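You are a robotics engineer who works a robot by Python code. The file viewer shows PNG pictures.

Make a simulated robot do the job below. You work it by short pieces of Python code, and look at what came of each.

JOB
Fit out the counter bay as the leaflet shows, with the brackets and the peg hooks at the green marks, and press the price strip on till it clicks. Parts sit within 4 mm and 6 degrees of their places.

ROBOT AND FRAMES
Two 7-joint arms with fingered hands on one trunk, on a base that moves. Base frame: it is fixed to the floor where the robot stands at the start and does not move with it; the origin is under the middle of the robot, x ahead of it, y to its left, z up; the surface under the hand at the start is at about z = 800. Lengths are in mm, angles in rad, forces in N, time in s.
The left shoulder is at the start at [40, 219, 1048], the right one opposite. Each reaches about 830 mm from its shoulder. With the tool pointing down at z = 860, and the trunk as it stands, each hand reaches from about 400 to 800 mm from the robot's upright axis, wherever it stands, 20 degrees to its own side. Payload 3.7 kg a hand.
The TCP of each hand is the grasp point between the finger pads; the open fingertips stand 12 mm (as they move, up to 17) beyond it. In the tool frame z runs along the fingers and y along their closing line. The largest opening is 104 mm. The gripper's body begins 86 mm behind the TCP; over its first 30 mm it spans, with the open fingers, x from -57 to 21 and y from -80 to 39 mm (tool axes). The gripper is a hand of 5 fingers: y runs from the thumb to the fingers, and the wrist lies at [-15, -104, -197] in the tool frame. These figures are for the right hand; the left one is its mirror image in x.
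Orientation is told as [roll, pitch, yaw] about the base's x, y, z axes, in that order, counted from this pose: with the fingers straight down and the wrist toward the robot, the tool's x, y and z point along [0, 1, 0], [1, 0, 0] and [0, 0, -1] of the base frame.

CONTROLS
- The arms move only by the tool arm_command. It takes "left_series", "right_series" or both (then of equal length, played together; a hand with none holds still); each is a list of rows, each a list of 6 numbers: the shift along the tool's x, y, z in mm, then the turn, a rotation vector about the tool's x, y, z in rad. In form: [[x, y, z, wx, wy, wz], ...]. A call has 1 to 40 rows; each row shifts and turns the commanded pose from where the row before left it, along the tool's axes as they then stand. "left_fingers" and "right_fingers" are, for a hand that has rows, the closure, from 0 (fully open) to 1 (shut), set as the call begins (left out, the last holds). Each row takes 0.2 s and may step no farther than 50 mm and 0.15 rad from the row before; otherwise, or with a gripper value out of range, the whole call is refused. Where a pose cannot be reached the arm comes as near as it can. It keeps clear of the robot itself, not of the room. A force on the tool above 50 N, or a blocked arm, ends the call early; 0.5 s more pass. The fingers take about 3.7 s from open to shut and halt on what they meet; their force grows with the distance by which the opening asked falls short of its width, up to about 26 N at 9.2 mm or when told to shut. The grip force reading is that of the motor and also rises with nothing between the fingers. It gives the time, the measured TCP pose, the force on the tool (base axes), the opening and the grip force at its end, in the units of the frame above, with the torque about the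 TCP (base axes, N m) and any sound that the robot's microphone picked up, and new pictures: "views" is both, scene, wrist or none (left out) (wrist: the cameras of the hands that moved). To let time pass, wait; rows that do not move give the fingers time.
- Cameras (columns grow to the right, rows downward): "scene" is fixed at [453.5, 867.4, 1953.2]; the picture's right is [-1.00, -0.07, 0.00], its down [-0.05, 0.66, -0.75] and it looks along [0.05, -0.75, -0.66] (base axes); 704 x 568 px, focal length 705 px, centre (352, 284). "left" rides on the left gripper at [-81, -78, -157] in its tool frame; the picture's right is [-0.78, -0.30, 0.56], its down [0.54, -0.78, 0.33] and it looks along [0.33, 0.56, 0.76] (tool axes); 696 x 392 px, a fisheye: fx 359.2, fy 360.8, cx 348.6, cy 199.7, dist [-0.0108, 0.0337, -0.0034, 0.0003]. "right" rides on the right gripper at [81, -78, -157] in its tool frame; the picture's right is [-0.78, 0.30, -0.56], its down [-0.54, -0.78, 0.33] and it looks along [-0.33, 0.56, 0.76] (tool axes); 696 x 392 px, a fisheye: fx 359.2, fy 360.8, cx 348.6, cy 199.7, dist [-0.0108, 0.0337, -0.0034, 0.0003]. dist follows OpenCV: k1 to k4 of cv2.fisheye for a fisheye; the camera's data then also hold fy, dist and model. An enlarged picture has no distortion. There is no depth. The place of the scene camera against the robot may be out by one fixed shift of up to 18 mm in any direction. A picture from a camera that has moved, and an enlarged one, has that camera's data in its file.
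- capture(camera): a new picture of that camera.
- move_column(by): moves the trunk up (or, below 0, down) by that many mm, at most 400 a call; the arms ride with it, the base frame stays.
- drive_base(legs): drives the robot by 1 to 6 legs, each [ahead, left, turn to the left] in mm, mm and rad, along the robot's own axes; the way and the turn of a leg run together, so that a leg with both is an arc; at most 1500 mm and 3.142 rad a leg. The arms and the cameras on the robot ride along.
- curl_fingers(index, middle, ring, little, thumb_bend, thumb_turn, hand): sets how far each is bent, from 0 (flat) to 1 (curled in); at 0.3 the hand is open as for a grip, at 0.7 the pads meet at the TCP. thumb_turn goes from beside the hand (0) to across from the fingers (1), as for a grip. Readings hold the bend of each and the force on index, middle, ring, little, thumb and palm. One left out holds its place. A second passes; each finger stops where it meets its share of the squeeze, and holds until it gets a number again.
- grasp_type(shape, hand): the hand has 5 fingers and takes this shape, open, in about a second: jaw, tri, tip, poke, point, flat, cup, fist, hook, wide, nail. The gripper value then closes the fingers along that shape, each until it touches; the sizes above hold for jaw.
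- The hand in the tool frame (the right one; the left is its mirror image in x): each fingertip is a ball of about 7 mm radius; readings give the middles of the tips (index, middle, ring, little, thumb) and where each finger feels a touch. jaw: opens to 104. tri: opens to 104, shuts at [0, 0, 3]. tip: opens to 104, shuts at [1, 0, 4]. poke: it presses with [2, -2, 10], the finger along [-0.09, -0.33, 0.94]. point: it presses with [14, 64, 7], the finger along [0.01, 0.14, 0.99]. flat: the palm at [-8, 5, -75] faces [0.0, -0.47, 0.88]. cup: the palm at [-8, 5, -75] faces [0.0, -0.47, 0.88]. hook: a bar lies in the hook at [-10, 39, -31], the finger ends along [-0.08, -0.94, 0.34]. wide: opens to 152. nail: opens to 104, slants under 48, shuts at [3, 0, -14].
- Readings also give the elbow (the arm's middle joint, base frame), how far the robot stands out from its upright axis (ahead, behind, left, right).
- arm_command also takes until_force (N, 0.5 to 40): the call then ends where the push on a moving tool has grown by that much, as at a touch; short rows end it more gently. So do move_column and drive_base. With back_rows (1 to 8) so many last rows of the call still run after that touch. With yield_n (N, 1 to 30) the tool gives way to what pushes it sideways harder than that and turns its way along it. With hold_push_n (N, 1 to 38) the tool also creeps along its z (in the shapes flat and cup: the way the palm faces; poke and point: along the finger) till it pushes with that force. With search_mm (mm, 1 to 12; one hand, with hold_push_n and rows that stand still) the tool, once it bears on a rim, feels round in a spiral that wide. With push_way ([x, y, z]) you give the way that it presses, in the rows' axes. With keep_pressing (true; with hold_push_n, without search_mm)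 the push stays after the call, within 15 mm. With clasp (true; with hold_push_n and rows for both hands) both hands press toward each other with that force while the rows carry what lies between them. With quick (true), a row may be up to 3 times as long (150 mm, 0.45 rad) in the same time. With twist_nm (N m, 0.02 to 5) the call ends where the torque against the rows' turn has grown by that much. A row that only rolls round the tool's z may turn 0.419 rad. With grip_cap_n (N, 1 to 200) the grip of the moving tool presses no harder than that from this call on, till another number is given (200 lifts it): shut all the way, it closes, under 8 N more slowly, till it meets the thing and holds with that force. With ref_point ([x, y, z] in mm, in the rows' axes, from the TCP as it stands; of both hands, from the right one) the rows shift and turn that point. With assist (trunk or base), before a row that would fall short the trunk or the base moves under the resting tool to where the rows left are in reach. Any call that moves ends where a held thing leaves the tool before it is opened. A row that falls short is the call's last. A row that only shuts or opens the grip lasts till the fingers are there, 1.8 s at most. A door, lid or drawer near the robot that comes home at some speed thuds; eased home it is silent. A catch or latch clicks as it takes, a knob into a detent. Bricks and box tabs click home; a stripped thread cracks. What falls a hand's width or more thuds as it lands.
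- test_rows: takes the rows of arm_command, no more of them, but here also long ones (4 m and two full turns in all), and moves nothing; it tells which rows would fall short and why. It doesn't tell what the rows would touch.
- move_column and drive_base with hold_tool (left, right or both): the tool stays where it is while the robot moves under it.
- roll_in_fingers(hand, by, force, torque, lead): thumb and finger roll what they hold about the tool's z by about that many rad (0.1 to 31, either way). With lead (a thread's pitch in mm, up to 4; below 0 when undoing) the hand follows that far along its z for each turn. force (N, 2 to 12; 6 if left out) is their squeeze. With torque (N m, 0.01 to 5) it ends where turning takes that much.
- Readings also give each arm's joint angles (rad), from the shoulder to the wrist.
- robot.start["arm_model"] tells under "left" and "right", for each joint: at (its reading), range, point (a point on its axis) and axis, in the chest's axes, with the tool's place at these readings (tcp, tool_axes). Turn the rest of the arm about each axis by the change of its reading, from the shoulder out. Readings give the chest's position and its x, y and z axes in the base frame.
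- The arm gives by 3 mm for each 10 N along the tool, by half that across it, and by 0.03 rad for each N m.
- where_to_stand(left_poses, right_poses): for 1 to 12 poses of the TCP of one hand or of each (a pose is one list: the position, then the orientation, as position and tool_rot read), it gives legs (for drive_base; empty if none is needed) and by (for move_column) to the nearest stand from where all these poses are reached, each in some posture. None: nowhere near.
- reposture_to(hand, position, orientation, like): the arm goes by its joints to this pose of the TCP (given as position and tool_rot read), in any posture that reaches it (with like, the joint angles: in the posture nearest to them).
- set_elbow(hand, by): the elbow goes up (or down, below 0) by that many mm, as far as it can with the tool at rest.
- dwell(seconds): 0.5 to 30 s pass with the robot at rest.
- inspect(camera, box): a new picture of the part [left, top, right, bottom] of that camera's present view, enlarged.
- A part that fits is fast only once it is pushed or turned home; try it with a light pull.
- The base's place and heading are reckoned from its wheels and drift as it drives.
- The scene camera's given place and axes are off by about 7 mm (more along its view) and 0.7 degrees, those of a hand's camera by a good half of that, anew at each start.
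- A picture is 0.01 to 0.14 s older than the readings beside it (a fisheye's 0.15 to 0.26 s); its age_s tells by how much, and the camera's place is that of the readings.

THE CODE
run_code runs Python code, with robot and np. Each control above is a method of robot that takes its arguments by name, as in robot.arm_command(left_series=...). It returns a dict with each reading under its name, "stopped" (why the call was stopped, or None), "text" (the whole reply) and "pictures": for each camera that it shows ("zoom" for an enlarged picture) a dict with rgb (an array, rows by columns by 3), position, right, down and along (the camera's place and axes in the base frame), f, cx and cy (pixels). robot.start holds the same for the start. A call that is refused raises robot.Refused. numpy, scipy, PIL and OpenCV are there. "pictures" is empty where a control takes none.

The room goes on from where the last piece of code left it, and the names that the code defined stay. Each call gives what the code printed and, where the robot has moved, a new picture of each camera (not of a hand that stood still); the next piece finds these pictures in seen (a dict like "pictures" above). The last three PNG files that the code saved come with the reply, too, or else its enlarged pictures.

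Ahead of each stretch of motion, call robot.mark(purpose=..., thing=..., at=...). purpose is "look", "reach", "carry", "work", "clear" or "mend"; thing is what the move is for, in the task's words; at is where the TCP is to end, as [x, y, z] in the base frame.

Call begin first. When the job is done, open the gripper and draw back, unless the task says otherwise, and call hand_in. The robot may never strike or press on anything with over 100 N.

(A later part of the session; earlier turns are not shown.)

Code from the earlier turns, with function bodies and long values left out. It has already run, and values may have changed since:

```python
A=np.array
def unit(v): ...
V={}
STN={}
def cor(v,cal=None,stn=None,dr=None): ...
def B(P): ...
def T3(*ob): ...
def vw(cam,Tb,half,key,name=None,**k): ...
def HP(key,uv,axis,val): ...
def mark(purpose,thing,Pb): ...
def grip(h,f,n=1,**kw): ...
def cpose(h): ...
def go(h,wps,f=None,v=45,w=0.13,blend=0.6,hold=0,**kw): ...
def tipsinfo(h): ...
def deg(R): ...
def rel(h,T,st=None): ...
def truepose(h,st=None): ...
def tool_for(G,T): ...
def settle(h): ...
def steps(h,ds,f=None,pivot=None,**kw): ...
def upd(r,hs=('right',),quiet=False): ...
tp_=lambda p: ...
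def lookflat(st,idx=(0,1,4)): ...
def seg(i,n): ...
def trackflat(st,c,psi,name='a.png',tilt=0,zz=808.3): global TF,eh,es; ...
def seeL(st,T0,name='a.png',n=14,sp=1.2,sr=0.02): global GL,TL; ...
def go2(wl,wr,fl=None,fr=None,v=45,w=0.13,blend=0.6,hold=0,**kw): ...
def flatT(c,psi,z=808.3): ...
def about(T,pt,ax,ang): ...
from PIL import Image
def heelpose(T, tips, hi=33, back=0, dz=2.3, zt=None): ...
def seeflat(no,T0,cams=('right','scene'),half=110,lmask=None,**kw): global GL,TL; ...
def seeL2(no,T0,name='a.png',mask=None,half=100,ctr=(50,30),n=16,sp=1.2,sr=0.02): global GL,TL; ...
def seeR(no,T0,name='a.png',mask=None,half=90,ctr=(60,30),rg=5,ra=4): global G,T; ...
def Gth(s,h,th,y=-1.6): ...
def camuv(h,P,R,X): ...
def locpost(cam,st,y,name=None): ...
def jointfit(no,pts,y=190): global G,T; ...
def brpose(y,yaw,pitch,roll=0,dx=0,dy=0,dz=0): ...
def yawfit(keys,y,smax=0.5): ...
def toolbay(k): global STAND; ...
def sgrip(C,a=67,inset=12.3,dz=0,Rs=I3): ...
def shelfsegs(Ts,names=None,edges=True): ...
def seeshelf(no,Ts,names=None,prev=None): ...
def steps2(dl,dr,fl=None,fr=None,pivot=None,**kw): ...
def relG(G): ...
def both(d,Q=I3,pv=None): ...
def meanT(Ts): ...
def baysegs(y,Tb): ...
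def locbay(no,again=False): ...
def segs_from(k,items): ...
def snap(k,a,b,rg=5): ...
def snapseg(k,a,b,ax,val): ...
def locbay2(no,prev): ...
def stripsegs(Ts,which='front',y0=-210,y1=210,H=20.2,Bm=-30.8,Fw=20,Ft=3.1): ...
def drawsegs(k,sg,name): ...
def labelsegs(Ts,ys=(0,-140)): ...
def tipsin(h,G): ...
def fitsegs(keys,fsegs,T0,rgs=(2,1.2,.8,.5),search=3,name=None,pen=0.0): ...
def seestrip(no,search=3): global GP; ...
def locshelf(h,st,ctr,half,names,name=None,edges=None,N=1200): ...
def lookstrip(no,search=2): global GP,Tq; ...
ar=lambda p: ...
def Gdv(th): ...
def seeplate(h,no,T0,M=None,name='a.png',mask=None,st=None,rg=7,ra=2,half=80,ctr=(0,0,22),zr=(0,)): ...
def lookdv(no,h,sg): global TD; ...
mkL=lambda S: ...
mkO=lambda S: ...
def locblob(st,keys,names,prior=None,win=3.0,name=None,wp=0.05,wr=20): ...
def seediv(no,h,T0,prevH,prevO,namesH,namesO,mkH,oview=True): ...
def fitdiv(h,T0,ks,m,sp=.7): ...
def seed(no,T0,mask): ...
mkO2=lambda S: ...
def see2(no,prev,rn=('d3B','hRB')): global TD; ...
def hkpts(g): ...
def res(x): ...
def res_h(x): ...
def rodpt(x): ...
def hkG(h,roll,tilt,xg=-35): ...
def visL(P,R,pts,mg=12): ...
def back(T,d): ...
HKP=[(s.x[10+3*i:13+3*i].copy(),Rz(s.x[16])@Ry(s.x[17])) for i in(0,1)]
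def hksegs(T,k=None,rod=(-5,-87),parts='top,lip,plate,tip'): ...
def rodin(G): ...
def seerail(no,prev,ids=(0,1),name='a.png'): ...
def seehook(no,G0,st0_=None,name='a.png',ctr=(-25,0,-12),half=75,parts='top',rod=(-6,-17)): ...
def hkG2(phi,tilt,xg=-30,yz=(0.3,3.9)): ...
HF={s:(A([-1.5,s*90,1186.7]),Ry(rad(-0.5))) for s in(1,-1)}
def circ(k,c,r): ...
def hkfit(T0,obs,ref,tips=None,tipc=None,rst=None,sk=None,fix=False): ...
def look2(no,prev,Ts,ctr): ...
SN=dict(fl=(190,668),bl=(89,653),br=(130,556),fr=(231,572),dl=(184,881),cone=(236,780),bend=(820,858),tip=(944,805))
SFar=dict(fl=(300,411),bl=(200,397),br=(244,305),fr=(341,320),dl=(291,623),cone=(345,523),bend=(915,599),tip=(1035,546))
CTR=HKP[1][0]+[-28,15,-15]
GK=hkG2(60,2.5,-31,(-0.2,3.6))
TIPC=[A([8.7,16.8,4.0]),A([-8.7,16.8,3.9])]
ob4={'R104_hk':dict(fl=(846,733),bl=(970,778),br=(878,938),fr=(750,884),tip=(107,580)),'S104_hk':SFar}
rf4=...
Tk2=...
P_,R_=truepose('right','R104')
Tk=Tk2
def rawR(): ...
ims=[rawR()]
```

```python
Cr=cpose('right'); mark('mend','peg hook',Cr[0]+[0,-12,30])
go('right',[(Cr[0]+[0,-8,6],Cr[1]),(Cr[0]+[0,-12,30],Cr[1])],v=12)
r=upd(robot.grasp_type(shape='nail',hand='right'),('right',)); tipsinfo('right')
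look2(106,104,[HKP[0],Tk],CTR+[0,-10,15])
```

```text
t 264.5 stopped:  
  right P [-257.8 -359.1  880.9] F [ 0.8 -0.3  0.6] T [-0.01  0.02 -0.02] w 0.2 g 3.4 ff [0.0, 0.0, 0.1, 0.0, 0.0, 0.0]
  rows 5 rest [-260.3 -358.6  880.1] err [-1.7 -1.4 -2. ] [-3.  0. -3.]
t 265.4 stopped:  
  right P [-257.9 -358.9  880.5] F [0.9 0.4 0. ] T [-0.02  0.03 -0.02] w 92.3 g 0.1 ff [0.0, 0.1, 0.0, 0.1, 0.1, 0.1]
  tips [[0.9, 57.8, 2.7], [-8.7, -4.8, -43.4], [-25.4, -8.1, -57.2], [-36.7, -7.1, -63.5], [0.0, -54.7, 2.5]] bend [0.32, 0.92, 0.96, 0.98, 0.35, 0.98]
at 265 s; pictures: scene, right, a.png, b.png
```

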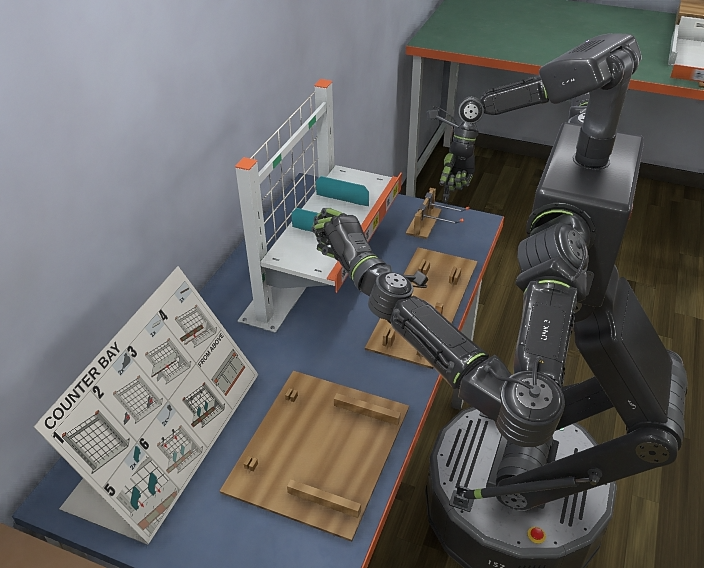

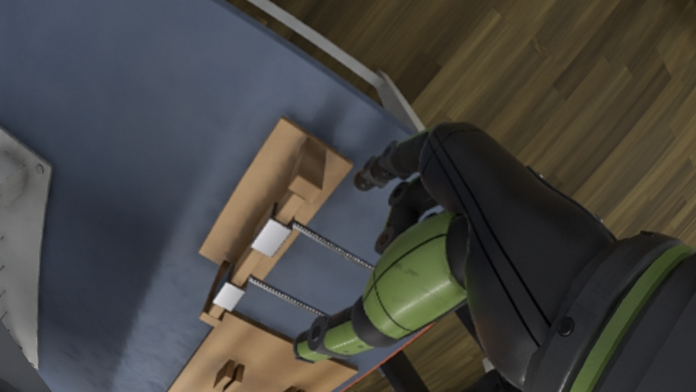

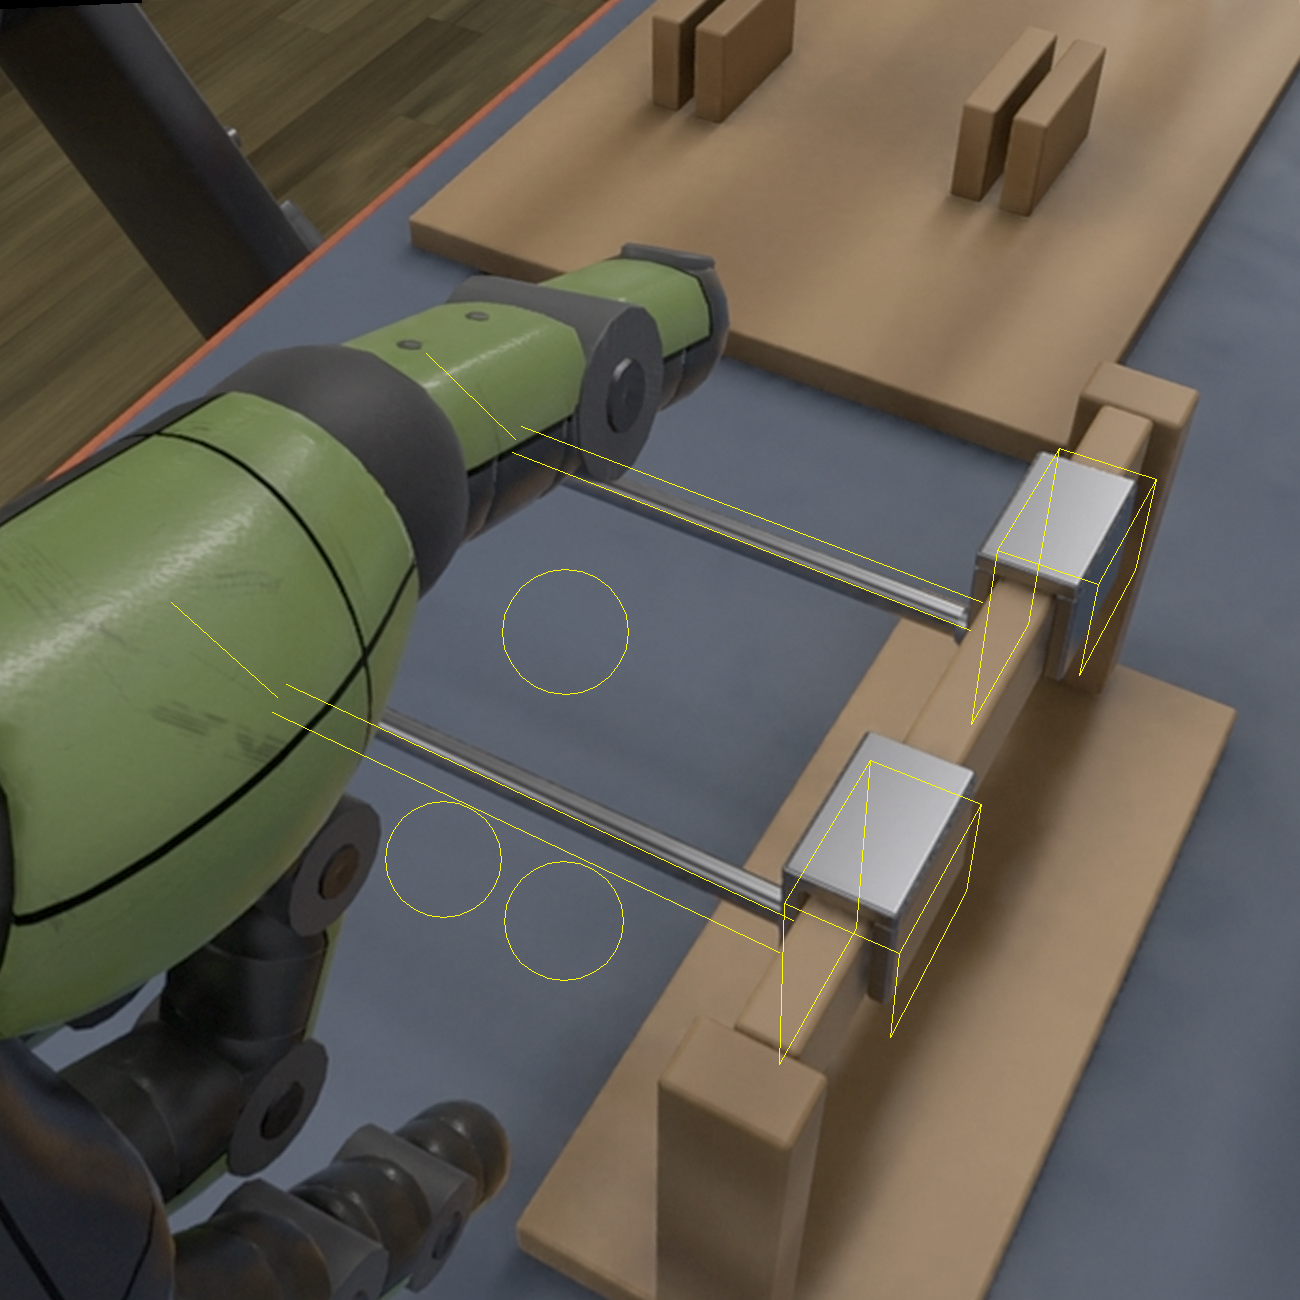

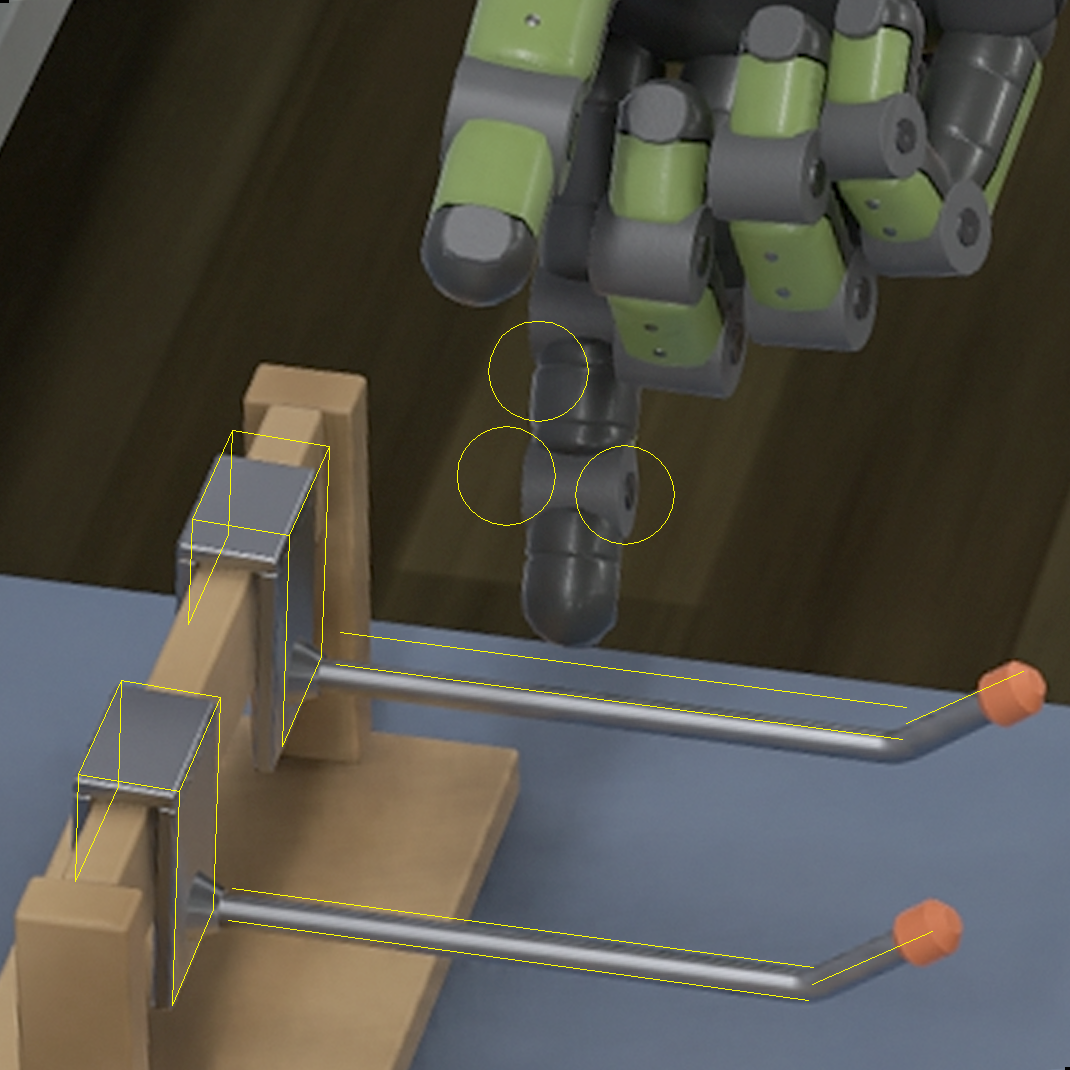

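```python
ob={'R106_hk':dict(fl=(867,731),bl=(976,771),br=(895,917),fr=(783,868)),'S106_hk':dict(fl=(275,558),bl=(176,543),br=(218,453),fr=(316,467),dl=(269,771),cone=(321,674),bend=(891,748),tip=(1012,693))}
rf=(HKP[0],{'R106_hk':dict(fl=(1040,451),bl=(1138,481),br=(1077,586),fr=(976,553),lipr=(1060,678)),'S106_hk':dict(fl=(174,795),bl=(73,779),br=(116,685),fr=(216,700),dl=(167,1009),cone=(221,908),bend=(804,986),tip=(928,932))})
Tk=hkfit(Tk,ob,rf,None,rst='R106',sk='S106_hk'); print(Tk[0],deg(Tk[1]@HKP[1][1].T))
GK=hkG2(60,0,-31,(0,12)); a=tool_for(GK,Tk); Wg=(a[0]+[0.5,0.8,0.5],a[1]); print(Wg[0])
mark('reach','peg hook',Wg[0]+Wg[1][:,2]*20)
grip('right',0.6); go('right',[Wg],f=0.86,v=6); tipsinfo('right')
settle('right'); STN['R107']=STN['R104'].copy(); P_,R_=truepose('right','R107')
vw('right',P_+R_@[0,0,-12],40,'R107_n','a.png',N=1100); vw('scene',P_+R_@[0,0,-12],40,'S107_n','b.png',N=1000)
```

```text
res max 2.3 sd 0.66 last [ 2.3  0.8 -0.7  1.8] [ 3.184  0.359  1.599 -0.004 -0.     0.005] [-5.9  2.6]
[-227.983 -337.868  872.807] [0.46 0.16 0.01]
[-257.393 -347.166  852.729]
t 267.3 stopped:  
  right P [-257.9 -358.9  880.5] F [-0.  -0.2 -0.2] T [0.   0.05 0.01] w 42.5 g 0.1 ff [0.0, 0.0, 0.0, 0.0, 0.0, 0.0]
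t 269.1 stopped:  
  right P [-257.3 -347.3  852.1] F [ 0.4  0.2 -0.9] T [ 0.01 -0.01 -0.02] w 14.7 g 0.1 ff [0.0, 0.0, 0.1, 0.1, 0.1, 0.0]
  rows 7 rest [-258.7 -346.9  850.3] err [-1.3  0.2 -2.4] [-5. -1.  3.]
  tips [[2.8, 15.1, -13.4], [-9.2, -4.5, -47.5], [-25.0, -6.9, -55.5], [-37.6, -9.0, -61.5], [2.8, -14.5, -15.0]] bend [0.73, 0.93, 0.95, 0.96, 0.5, 1.0]
at 269 s; pictures: scene, right, a.png, b.png
```

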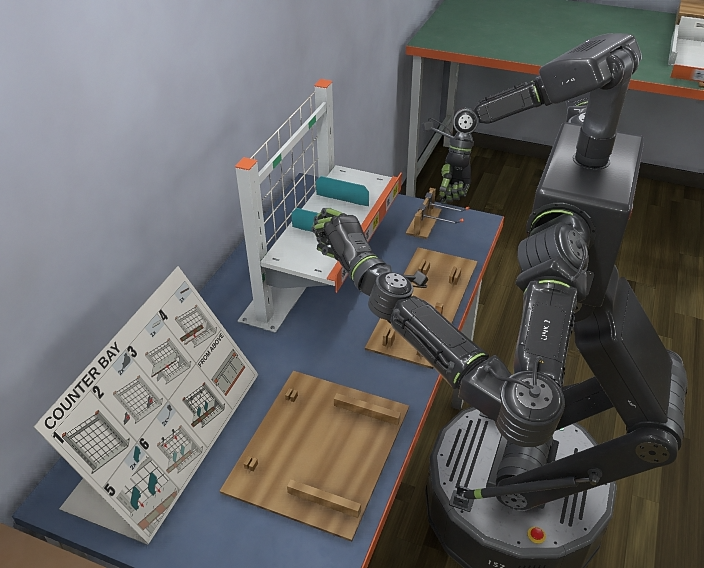

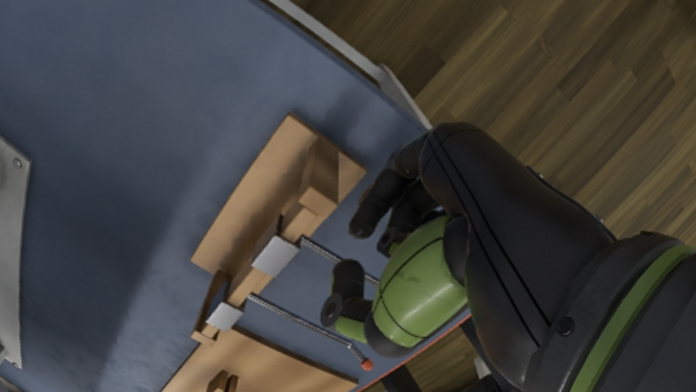

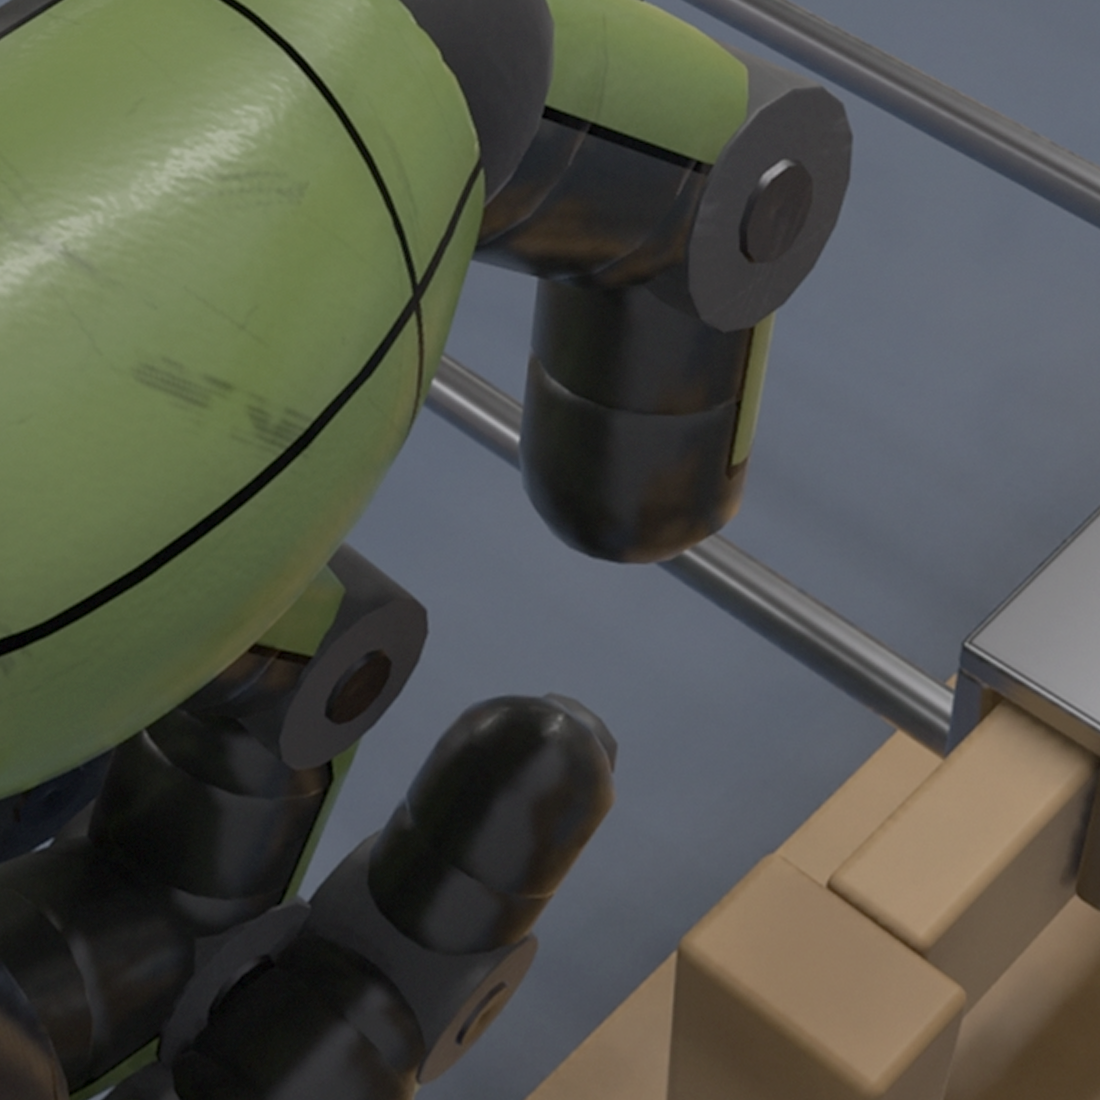

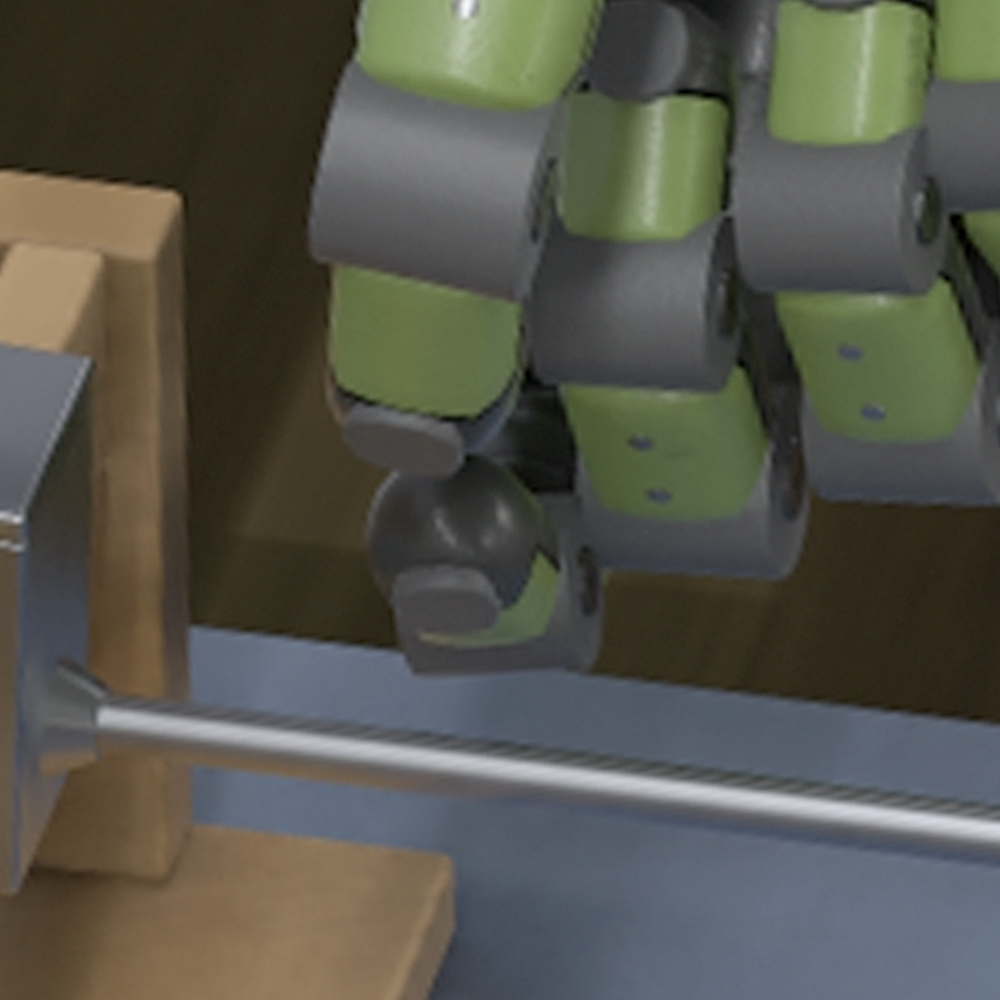

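```python
def intool(X): return (R_.T@(X-P_)).round(1)
for n,u1,u2 in[('ball',(512,797),(458,535)),('nail mid',(590,708),(443,567)),('nail +x',(618,750),(393,590)),('nail -x',(548,693),(490,578)),('thumb ball',(632,455),(425,372))]:
    X_,e=T3(('R107_n',u1),('S107_n',u2)); print(n,intool(X_),np.round(e,1))
```

```text
ball [  4.7  13.2 -15. ] [0.8 0.8]
nail mid [ 4.4  6.7 -8.9] [0.4 0.4]
nail +x [ 7.9  8.9 -7.5] [1. 1.]
nail -x [ 0.6  7.8 -8.9] [0.5 0.5]
thumb ball [  3.9 -16.  -15.3] [1.1 1.1]
at 269 s; pictures: none, as the robot has not moved
```

```python
def line3(k1,p1,k2,p2):
    Ns=[];ds=[]
    for k,ps in((k1,p1),(k2,p2)):
        c=B(cor(V[k])['position']); q=[HP(k,u,'z',840 if c[2]<1150 or k[0]=='S' else 1100) for u in ps]; n=unit(np.cross(q[0]-c,q[1]-c)); Ns.append(n); ds.append(n@c)
    d=unit(np.cross(*Ns)); X=np.linalg.solve(A(Ns+[R_[:,0]]),ds+[R_[:,0]@P_+3.5]); return X,d*np.sign(d[0])
X_,d_=line3('R107_n',[(440,388),(940,718)],'S107_n',[(110,727),(990,835)]); print(intool(X_),(R_.T@d_).round(3))
dt=intool(X_)-A([3.5,-1.4,-15.1+3.2]); dt[0]=0; print(dt)
Cr=cpose('right'); Wg=(Cr[0]+R_@dt,Cr[1]); go('right',[Wg],v=7,until_force=3)
def look3(no):
    global P_,R_
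    settle('right'); st='R%d'%no; STN[st]=STN['R104'].copy(); P_,R_=truepose('right',st)
    vw('right',P_+R_@[0,0,-12],40,st+'_n','a.png',N=1100); vw('scene',P_+R_@[0,0,-12],40,'S%d_n'%no,'b.png',N=1000)
look3(108)
```

```text
[ 3.5  1.3 11.4] [ 1.    -0.006  0.008]
[ 0.   2.7 23.3]
t 270.5 stopped:  
  right P [-257.9 -328.9  839.4] F [1.8 0.2 0.1] T [-0.04  0.01 -0.04] w 15.0 g 0.1 ff [0.0, 0.0, 0.0, 0.0, 0.0, 0.0]
  rows 5 rest [-259.  -327.9  837.3] err [-1.7  0.4 -1.4] [-6.  1.  2.]
at 270 s; pictures: scene, right, a.png, b.png
```

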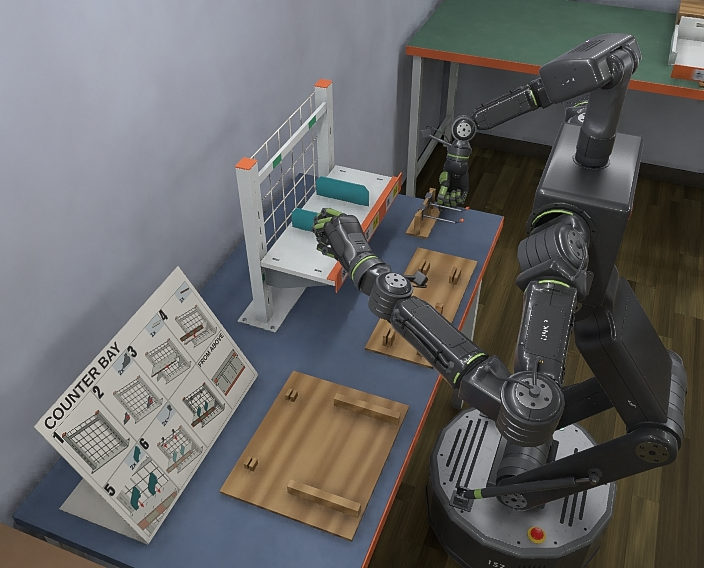

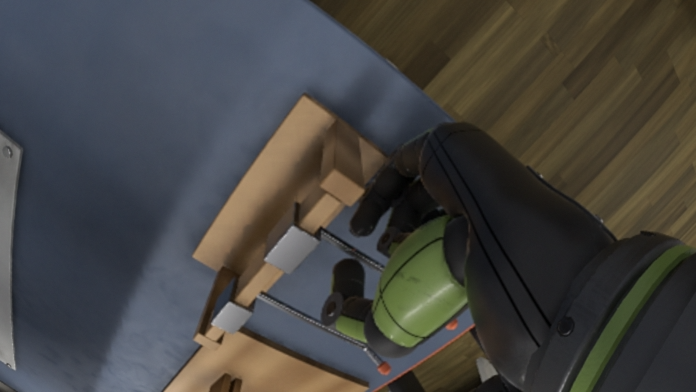

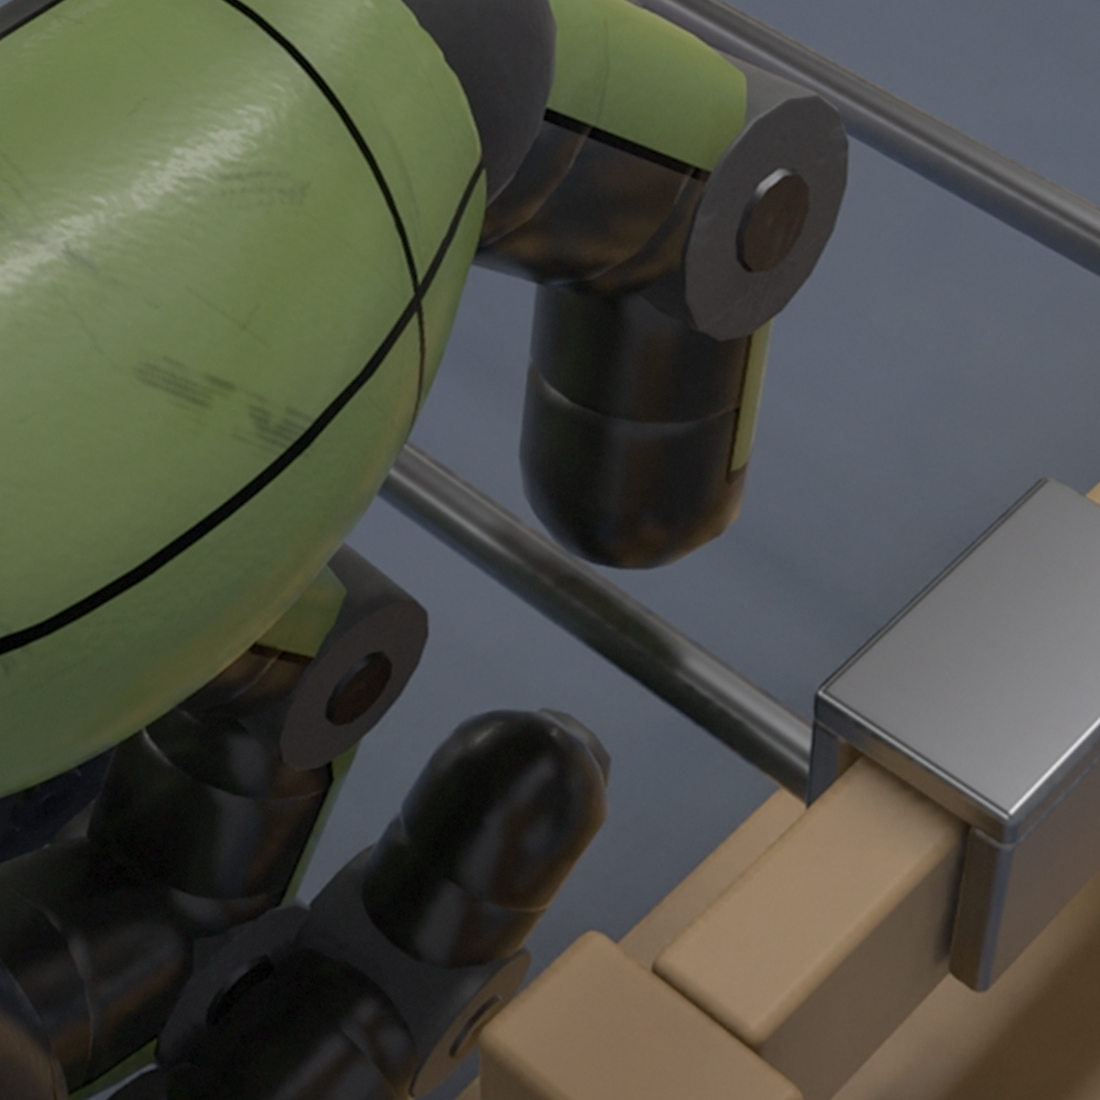

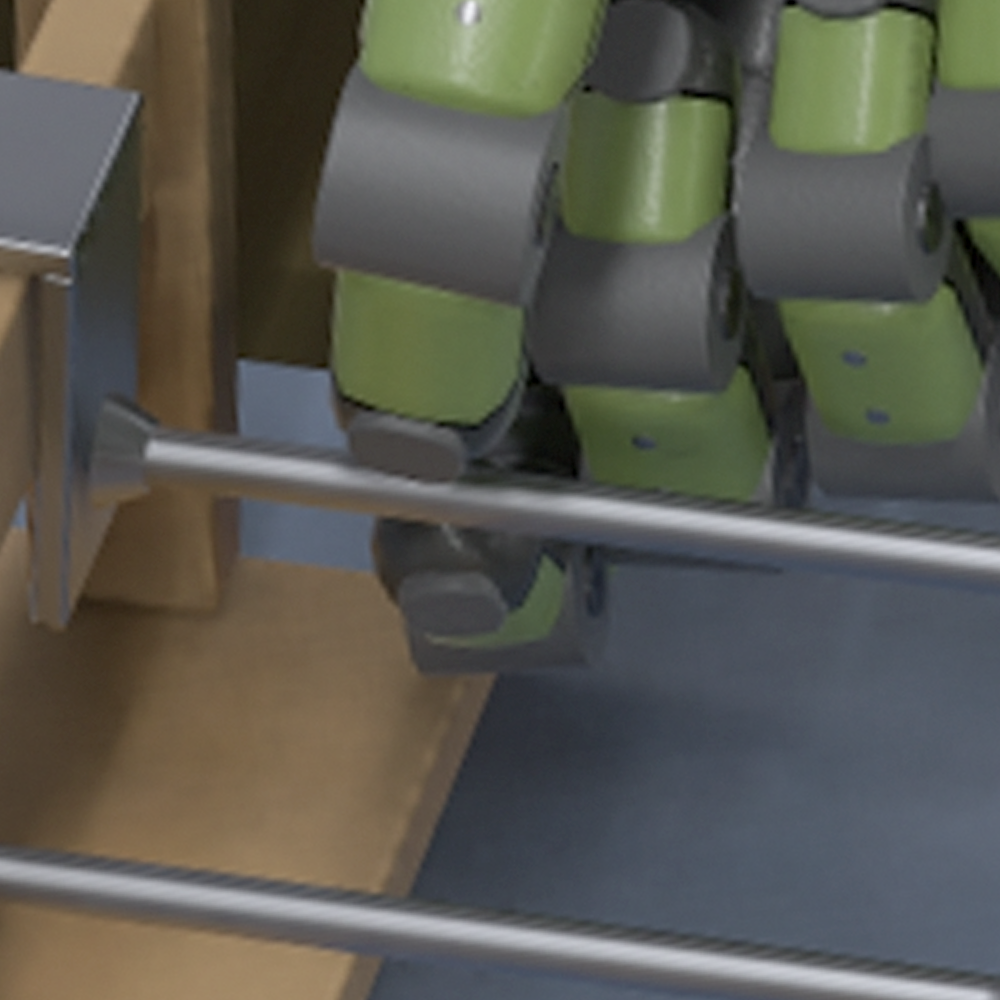

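```python
for n,u1,u2 in[('ball',(505,812),(462,539)),('nail mid',(583,723),(450,572)),('thumb ball',(631,461),(427,378))]:
    X_,e=T3(('R108_n',u1),('S108_n',u2)); print(n,intool(X_),np.round(e,1))
X_,d_=line3('R108_n',[(395,470),(808,765)],'S108_n',[(155,458),(990,563)]); print(intool(X_),(R_.T@d_).round(3),X_); tipsinfo('right')
print(HP('S108_n',(415,672),'y',-356),T3(('R108_n',(818,693)),('S108_n',(139,92))))
```

```text
ball [  4.7  14.6 -15.1] [0.7 0.7]
nail mid [ 4.2  8.1 -9. ] [0.2 0.2]
thumb ball [  3.8 -15.5 -15.2] [1. 1.]
[  3.5  -1.5 -11.2] [1.    0.005 0.   ] [-255.31  -337.929  844.882]
  tips [[3.3, 14.6, -14.0], [-9.2, -4.5, -47.5], [-25.0, -6.9, -55.5], [-36.8, -7.7, -60.6], [2.8, -14.5, -15.0]] bend [0.73, 0.93, 0.95, 0.96, 0.5, 1.0]
[-247.657 -356.     814.149] (array([-227.827, -349.596,  872.353]), [0.74, 0.74])
at 270 s; pictures: none, as the robot has not moved
```

```python
r=grip('right',1.0,grip_cap_n=6); tipsinfo('right'); look3(109)
```

```text
t 272.0 stopped:  {'right_touch': [[0.7, 0.4, -8.4], None, None, None, [-0.3, -3.8, -9.2]]}
  right P [-257.9 -329.3  839.4] F [-0.  -0.1 -0. ] T [-0.02 -0.03  0.  ] w 0.0 g 5.8 ff [5.8, 0.1, 0.0, 0.1, 6.1, 0.1]
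  tips [[3.8, 4.7, -13.2], [-9.2, -4.1, -50.2], [-24.3, -7.1, -59.6], [-36.0, -8.0, -65.0], [2.9, -10.6, -14.6]] bend [0.76, 0.96, 0.98, 0.99, 0.5, 1.0]
at 272 s; pictures: scene, right, a.png, b.png
```

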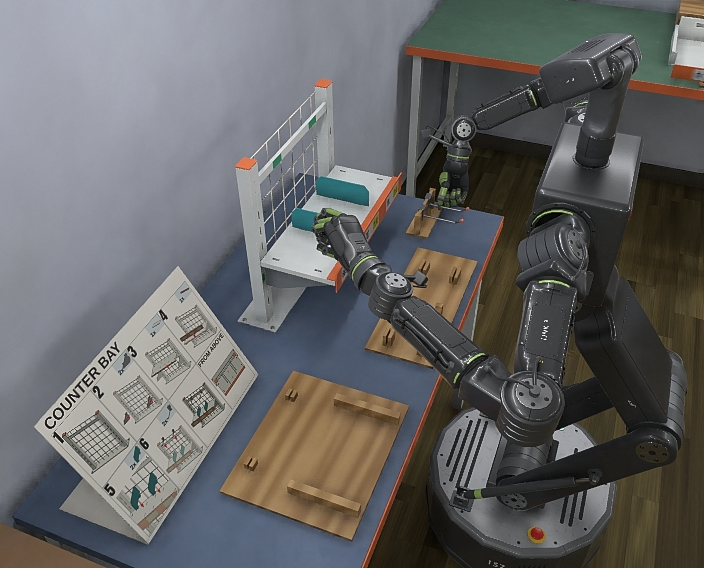

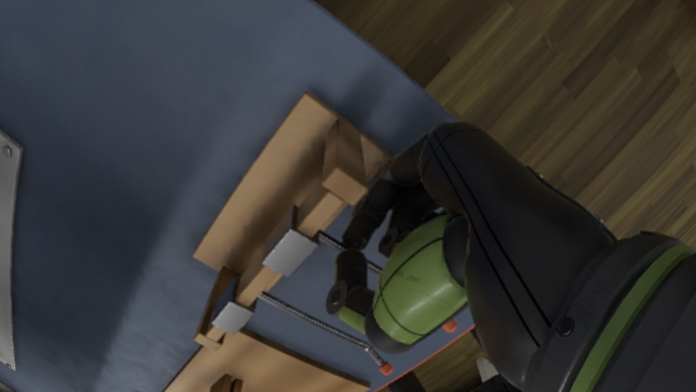

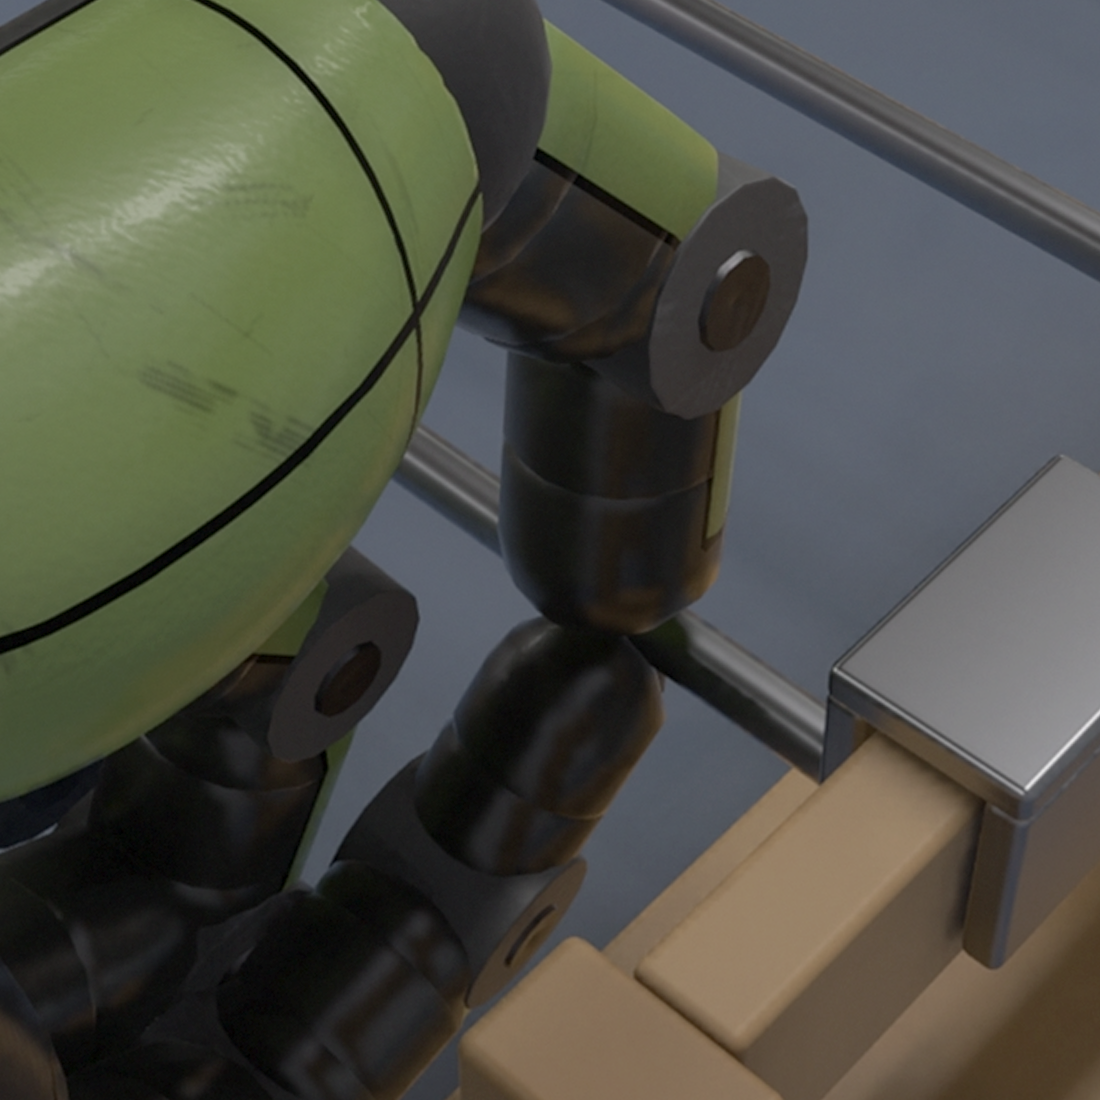

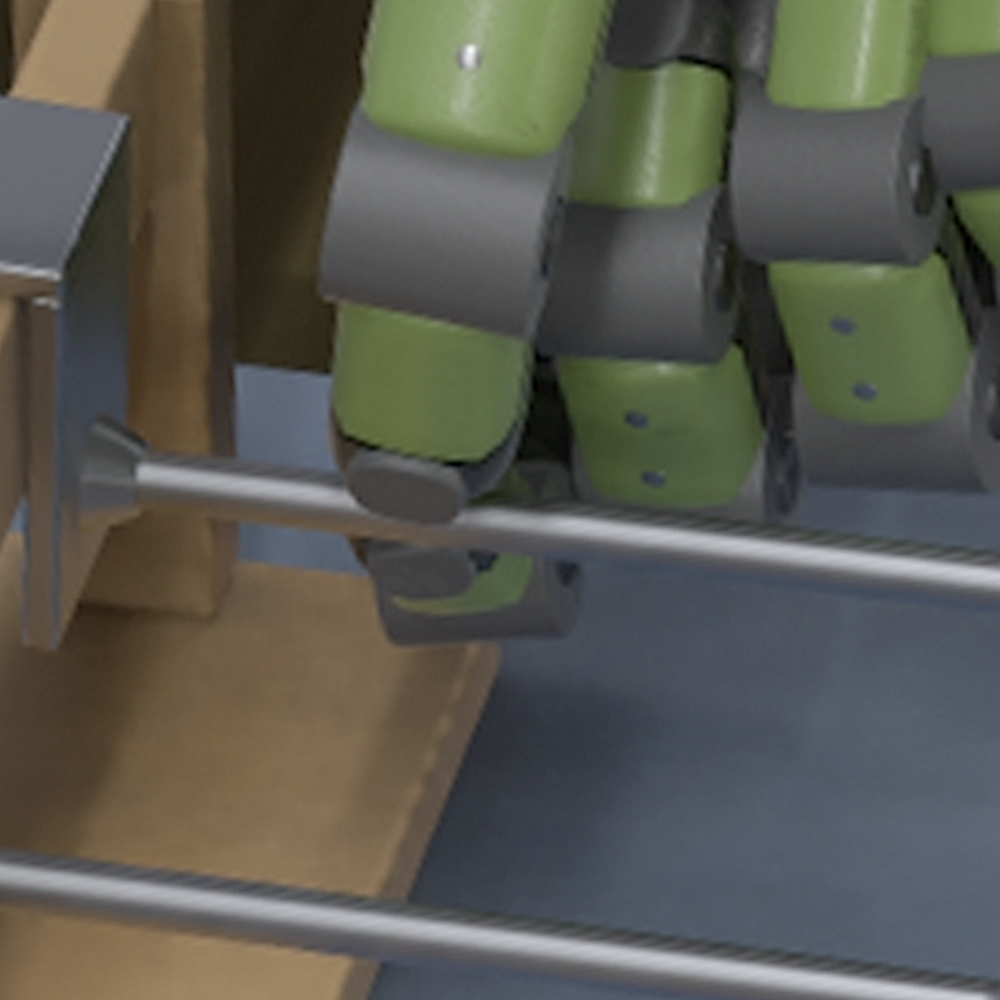

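```python
X_,d_=line3('R109_n',[(410,452),(822,745)],'S109_n',[(145,482),(990,577)]); print(intool(X_),(R_.T@d_).round(3),X_)
mark('carry','peg hook',tool_for(hkG2(60,0,-31,(-2,-9)),HF[1])[0])
steps('right',[[0,0,2]]*3); tipsinfo('right'); look3(110)
```

```text
[ 3.5 -2.2 -9. ] [1.    0.014 0.012] [-255.362 -336.154  844.493]
t 273.1 stopped:  {'right_touch': [[2.5, 0.0, -8.8], None, None, None, [0.7, -4.1, -8.5]]}
  right P [-257.3 -329.3  844.3] F [-0.6 -0.5 -1. ] T [0.01 0.01 0.  ] w 0.0 g 5.6 ff [5.6, 0.1, 0.0, 0.0, 5.7, 0.1]
  rest [-259.  -329.5  843.2] cmd [-257.3 -328.4  844.7]
  tips [[3.8, 4.7, -13.2], [-8.2, -2.8, -58.9], [-25.4, -4.9, -65.1], [-37.0, -6.7, -69.7], [2.9, -10.6, -14.6]] bend [0.76, 1.0, 1.0, 1.0, 0.5, 1.0]
at 273 s; pictures: scene, right, a.png, b.png
```

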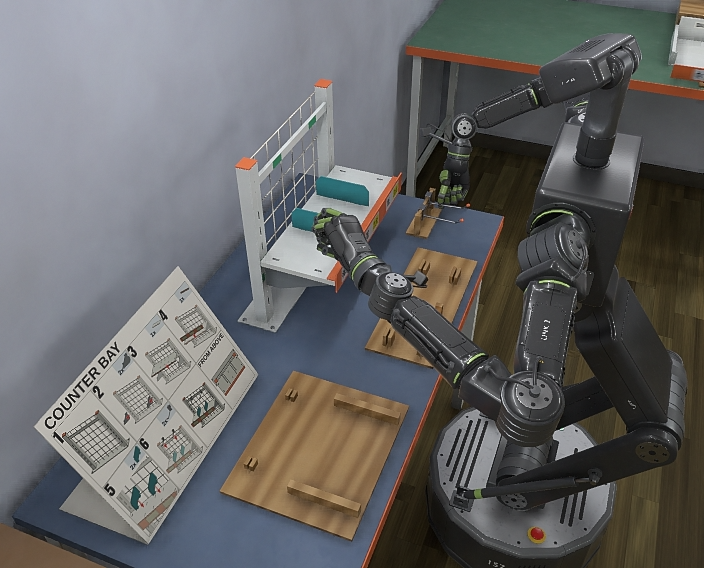

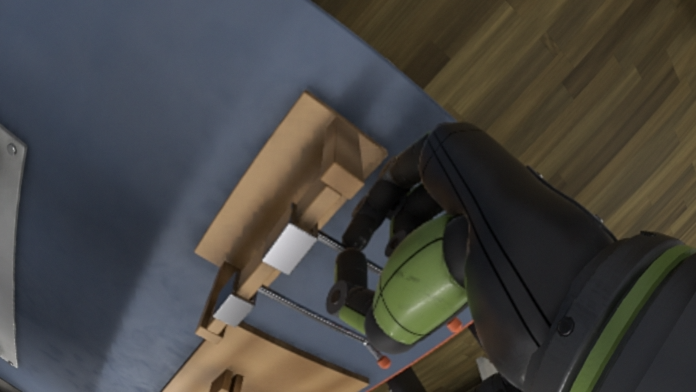

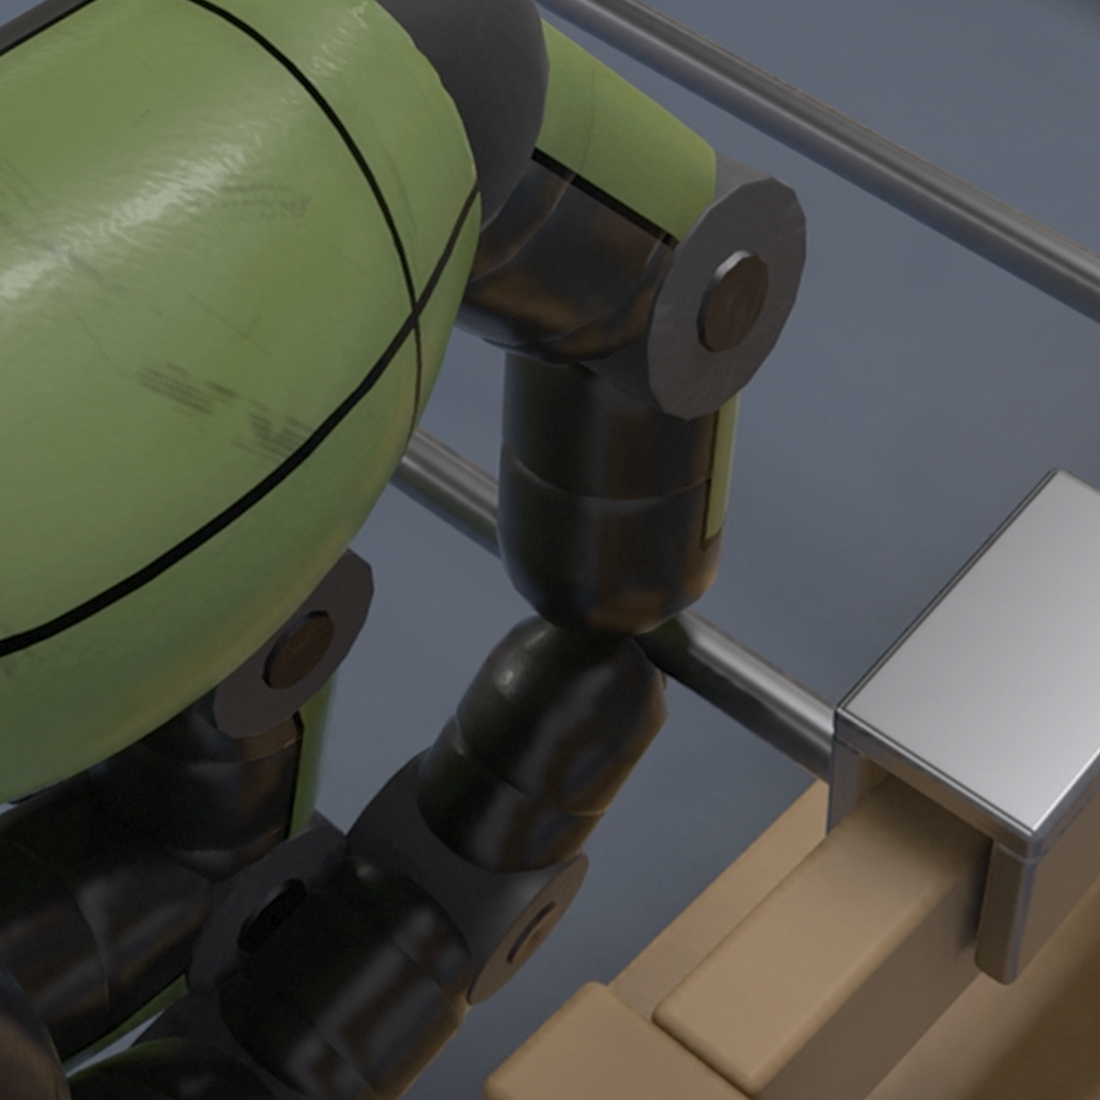

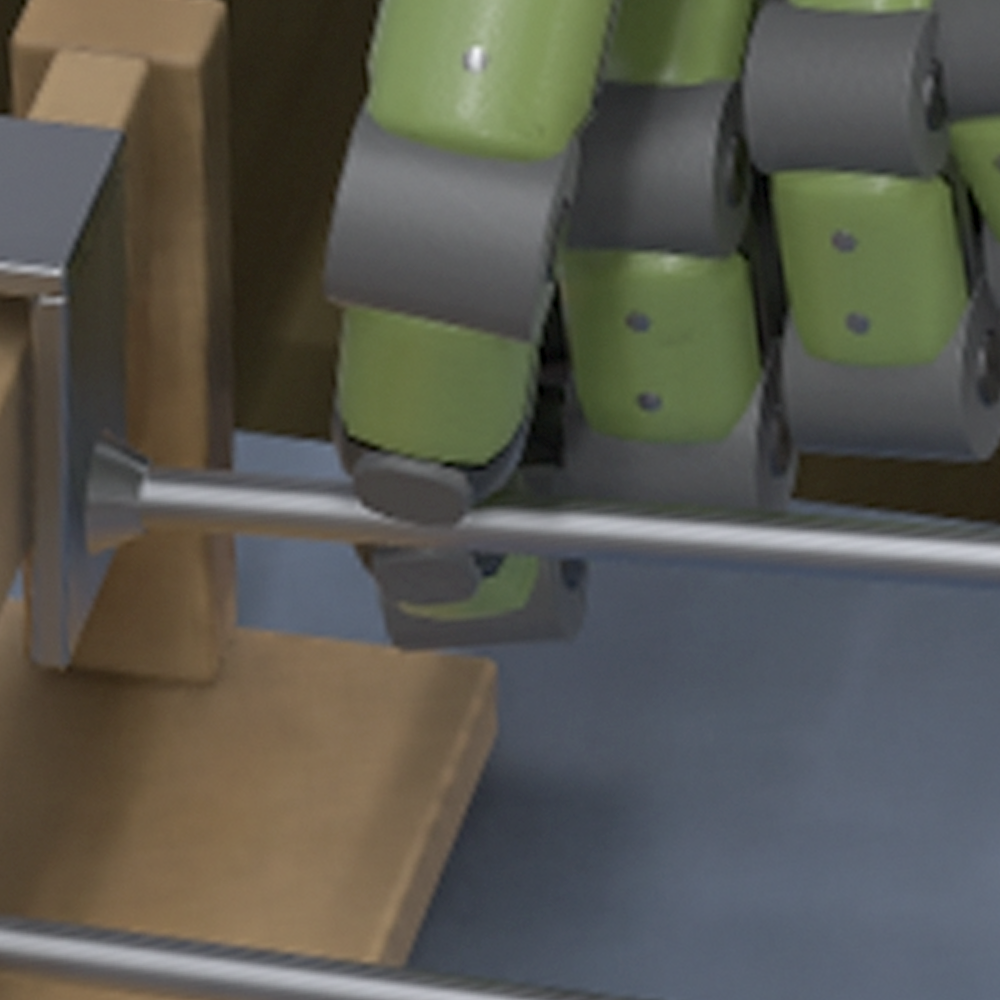

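```python
steps('right',[[0.1,0,2]]*3); tipsinfo('right'); look3(111)
```

```text
t 274.2 stopped:  {'right_touch': [[1.8, -0.1, -9.2], None, None, None, [0.1, -4.7, -7.5]]}
  right P [-258.1 -328.2  849.4] F [-0.9  0.8 -1.5] T [ 0.02 -0.03 -0.02] w 0.0 g 6.1 ff [5.9, 0.0, 0.1, 0.0, 5.5, 0.0]
  rest [-257.9 -328.8  849.1] cmd [-257.  -328.4  850.7]
  tips [[3.8, 4.7, -13.2], [-8.5, -1.9, -58.7], [-24.7, -3.4, -66.6], [-37.0, -6.7, -69.7], [2.9, -10.6, -14.6]] bend [0.76, 1.0, 1.0, 1.0, 0.5, 1.0]
at 274 s; pictures: scene, right, a.png, b.png
```

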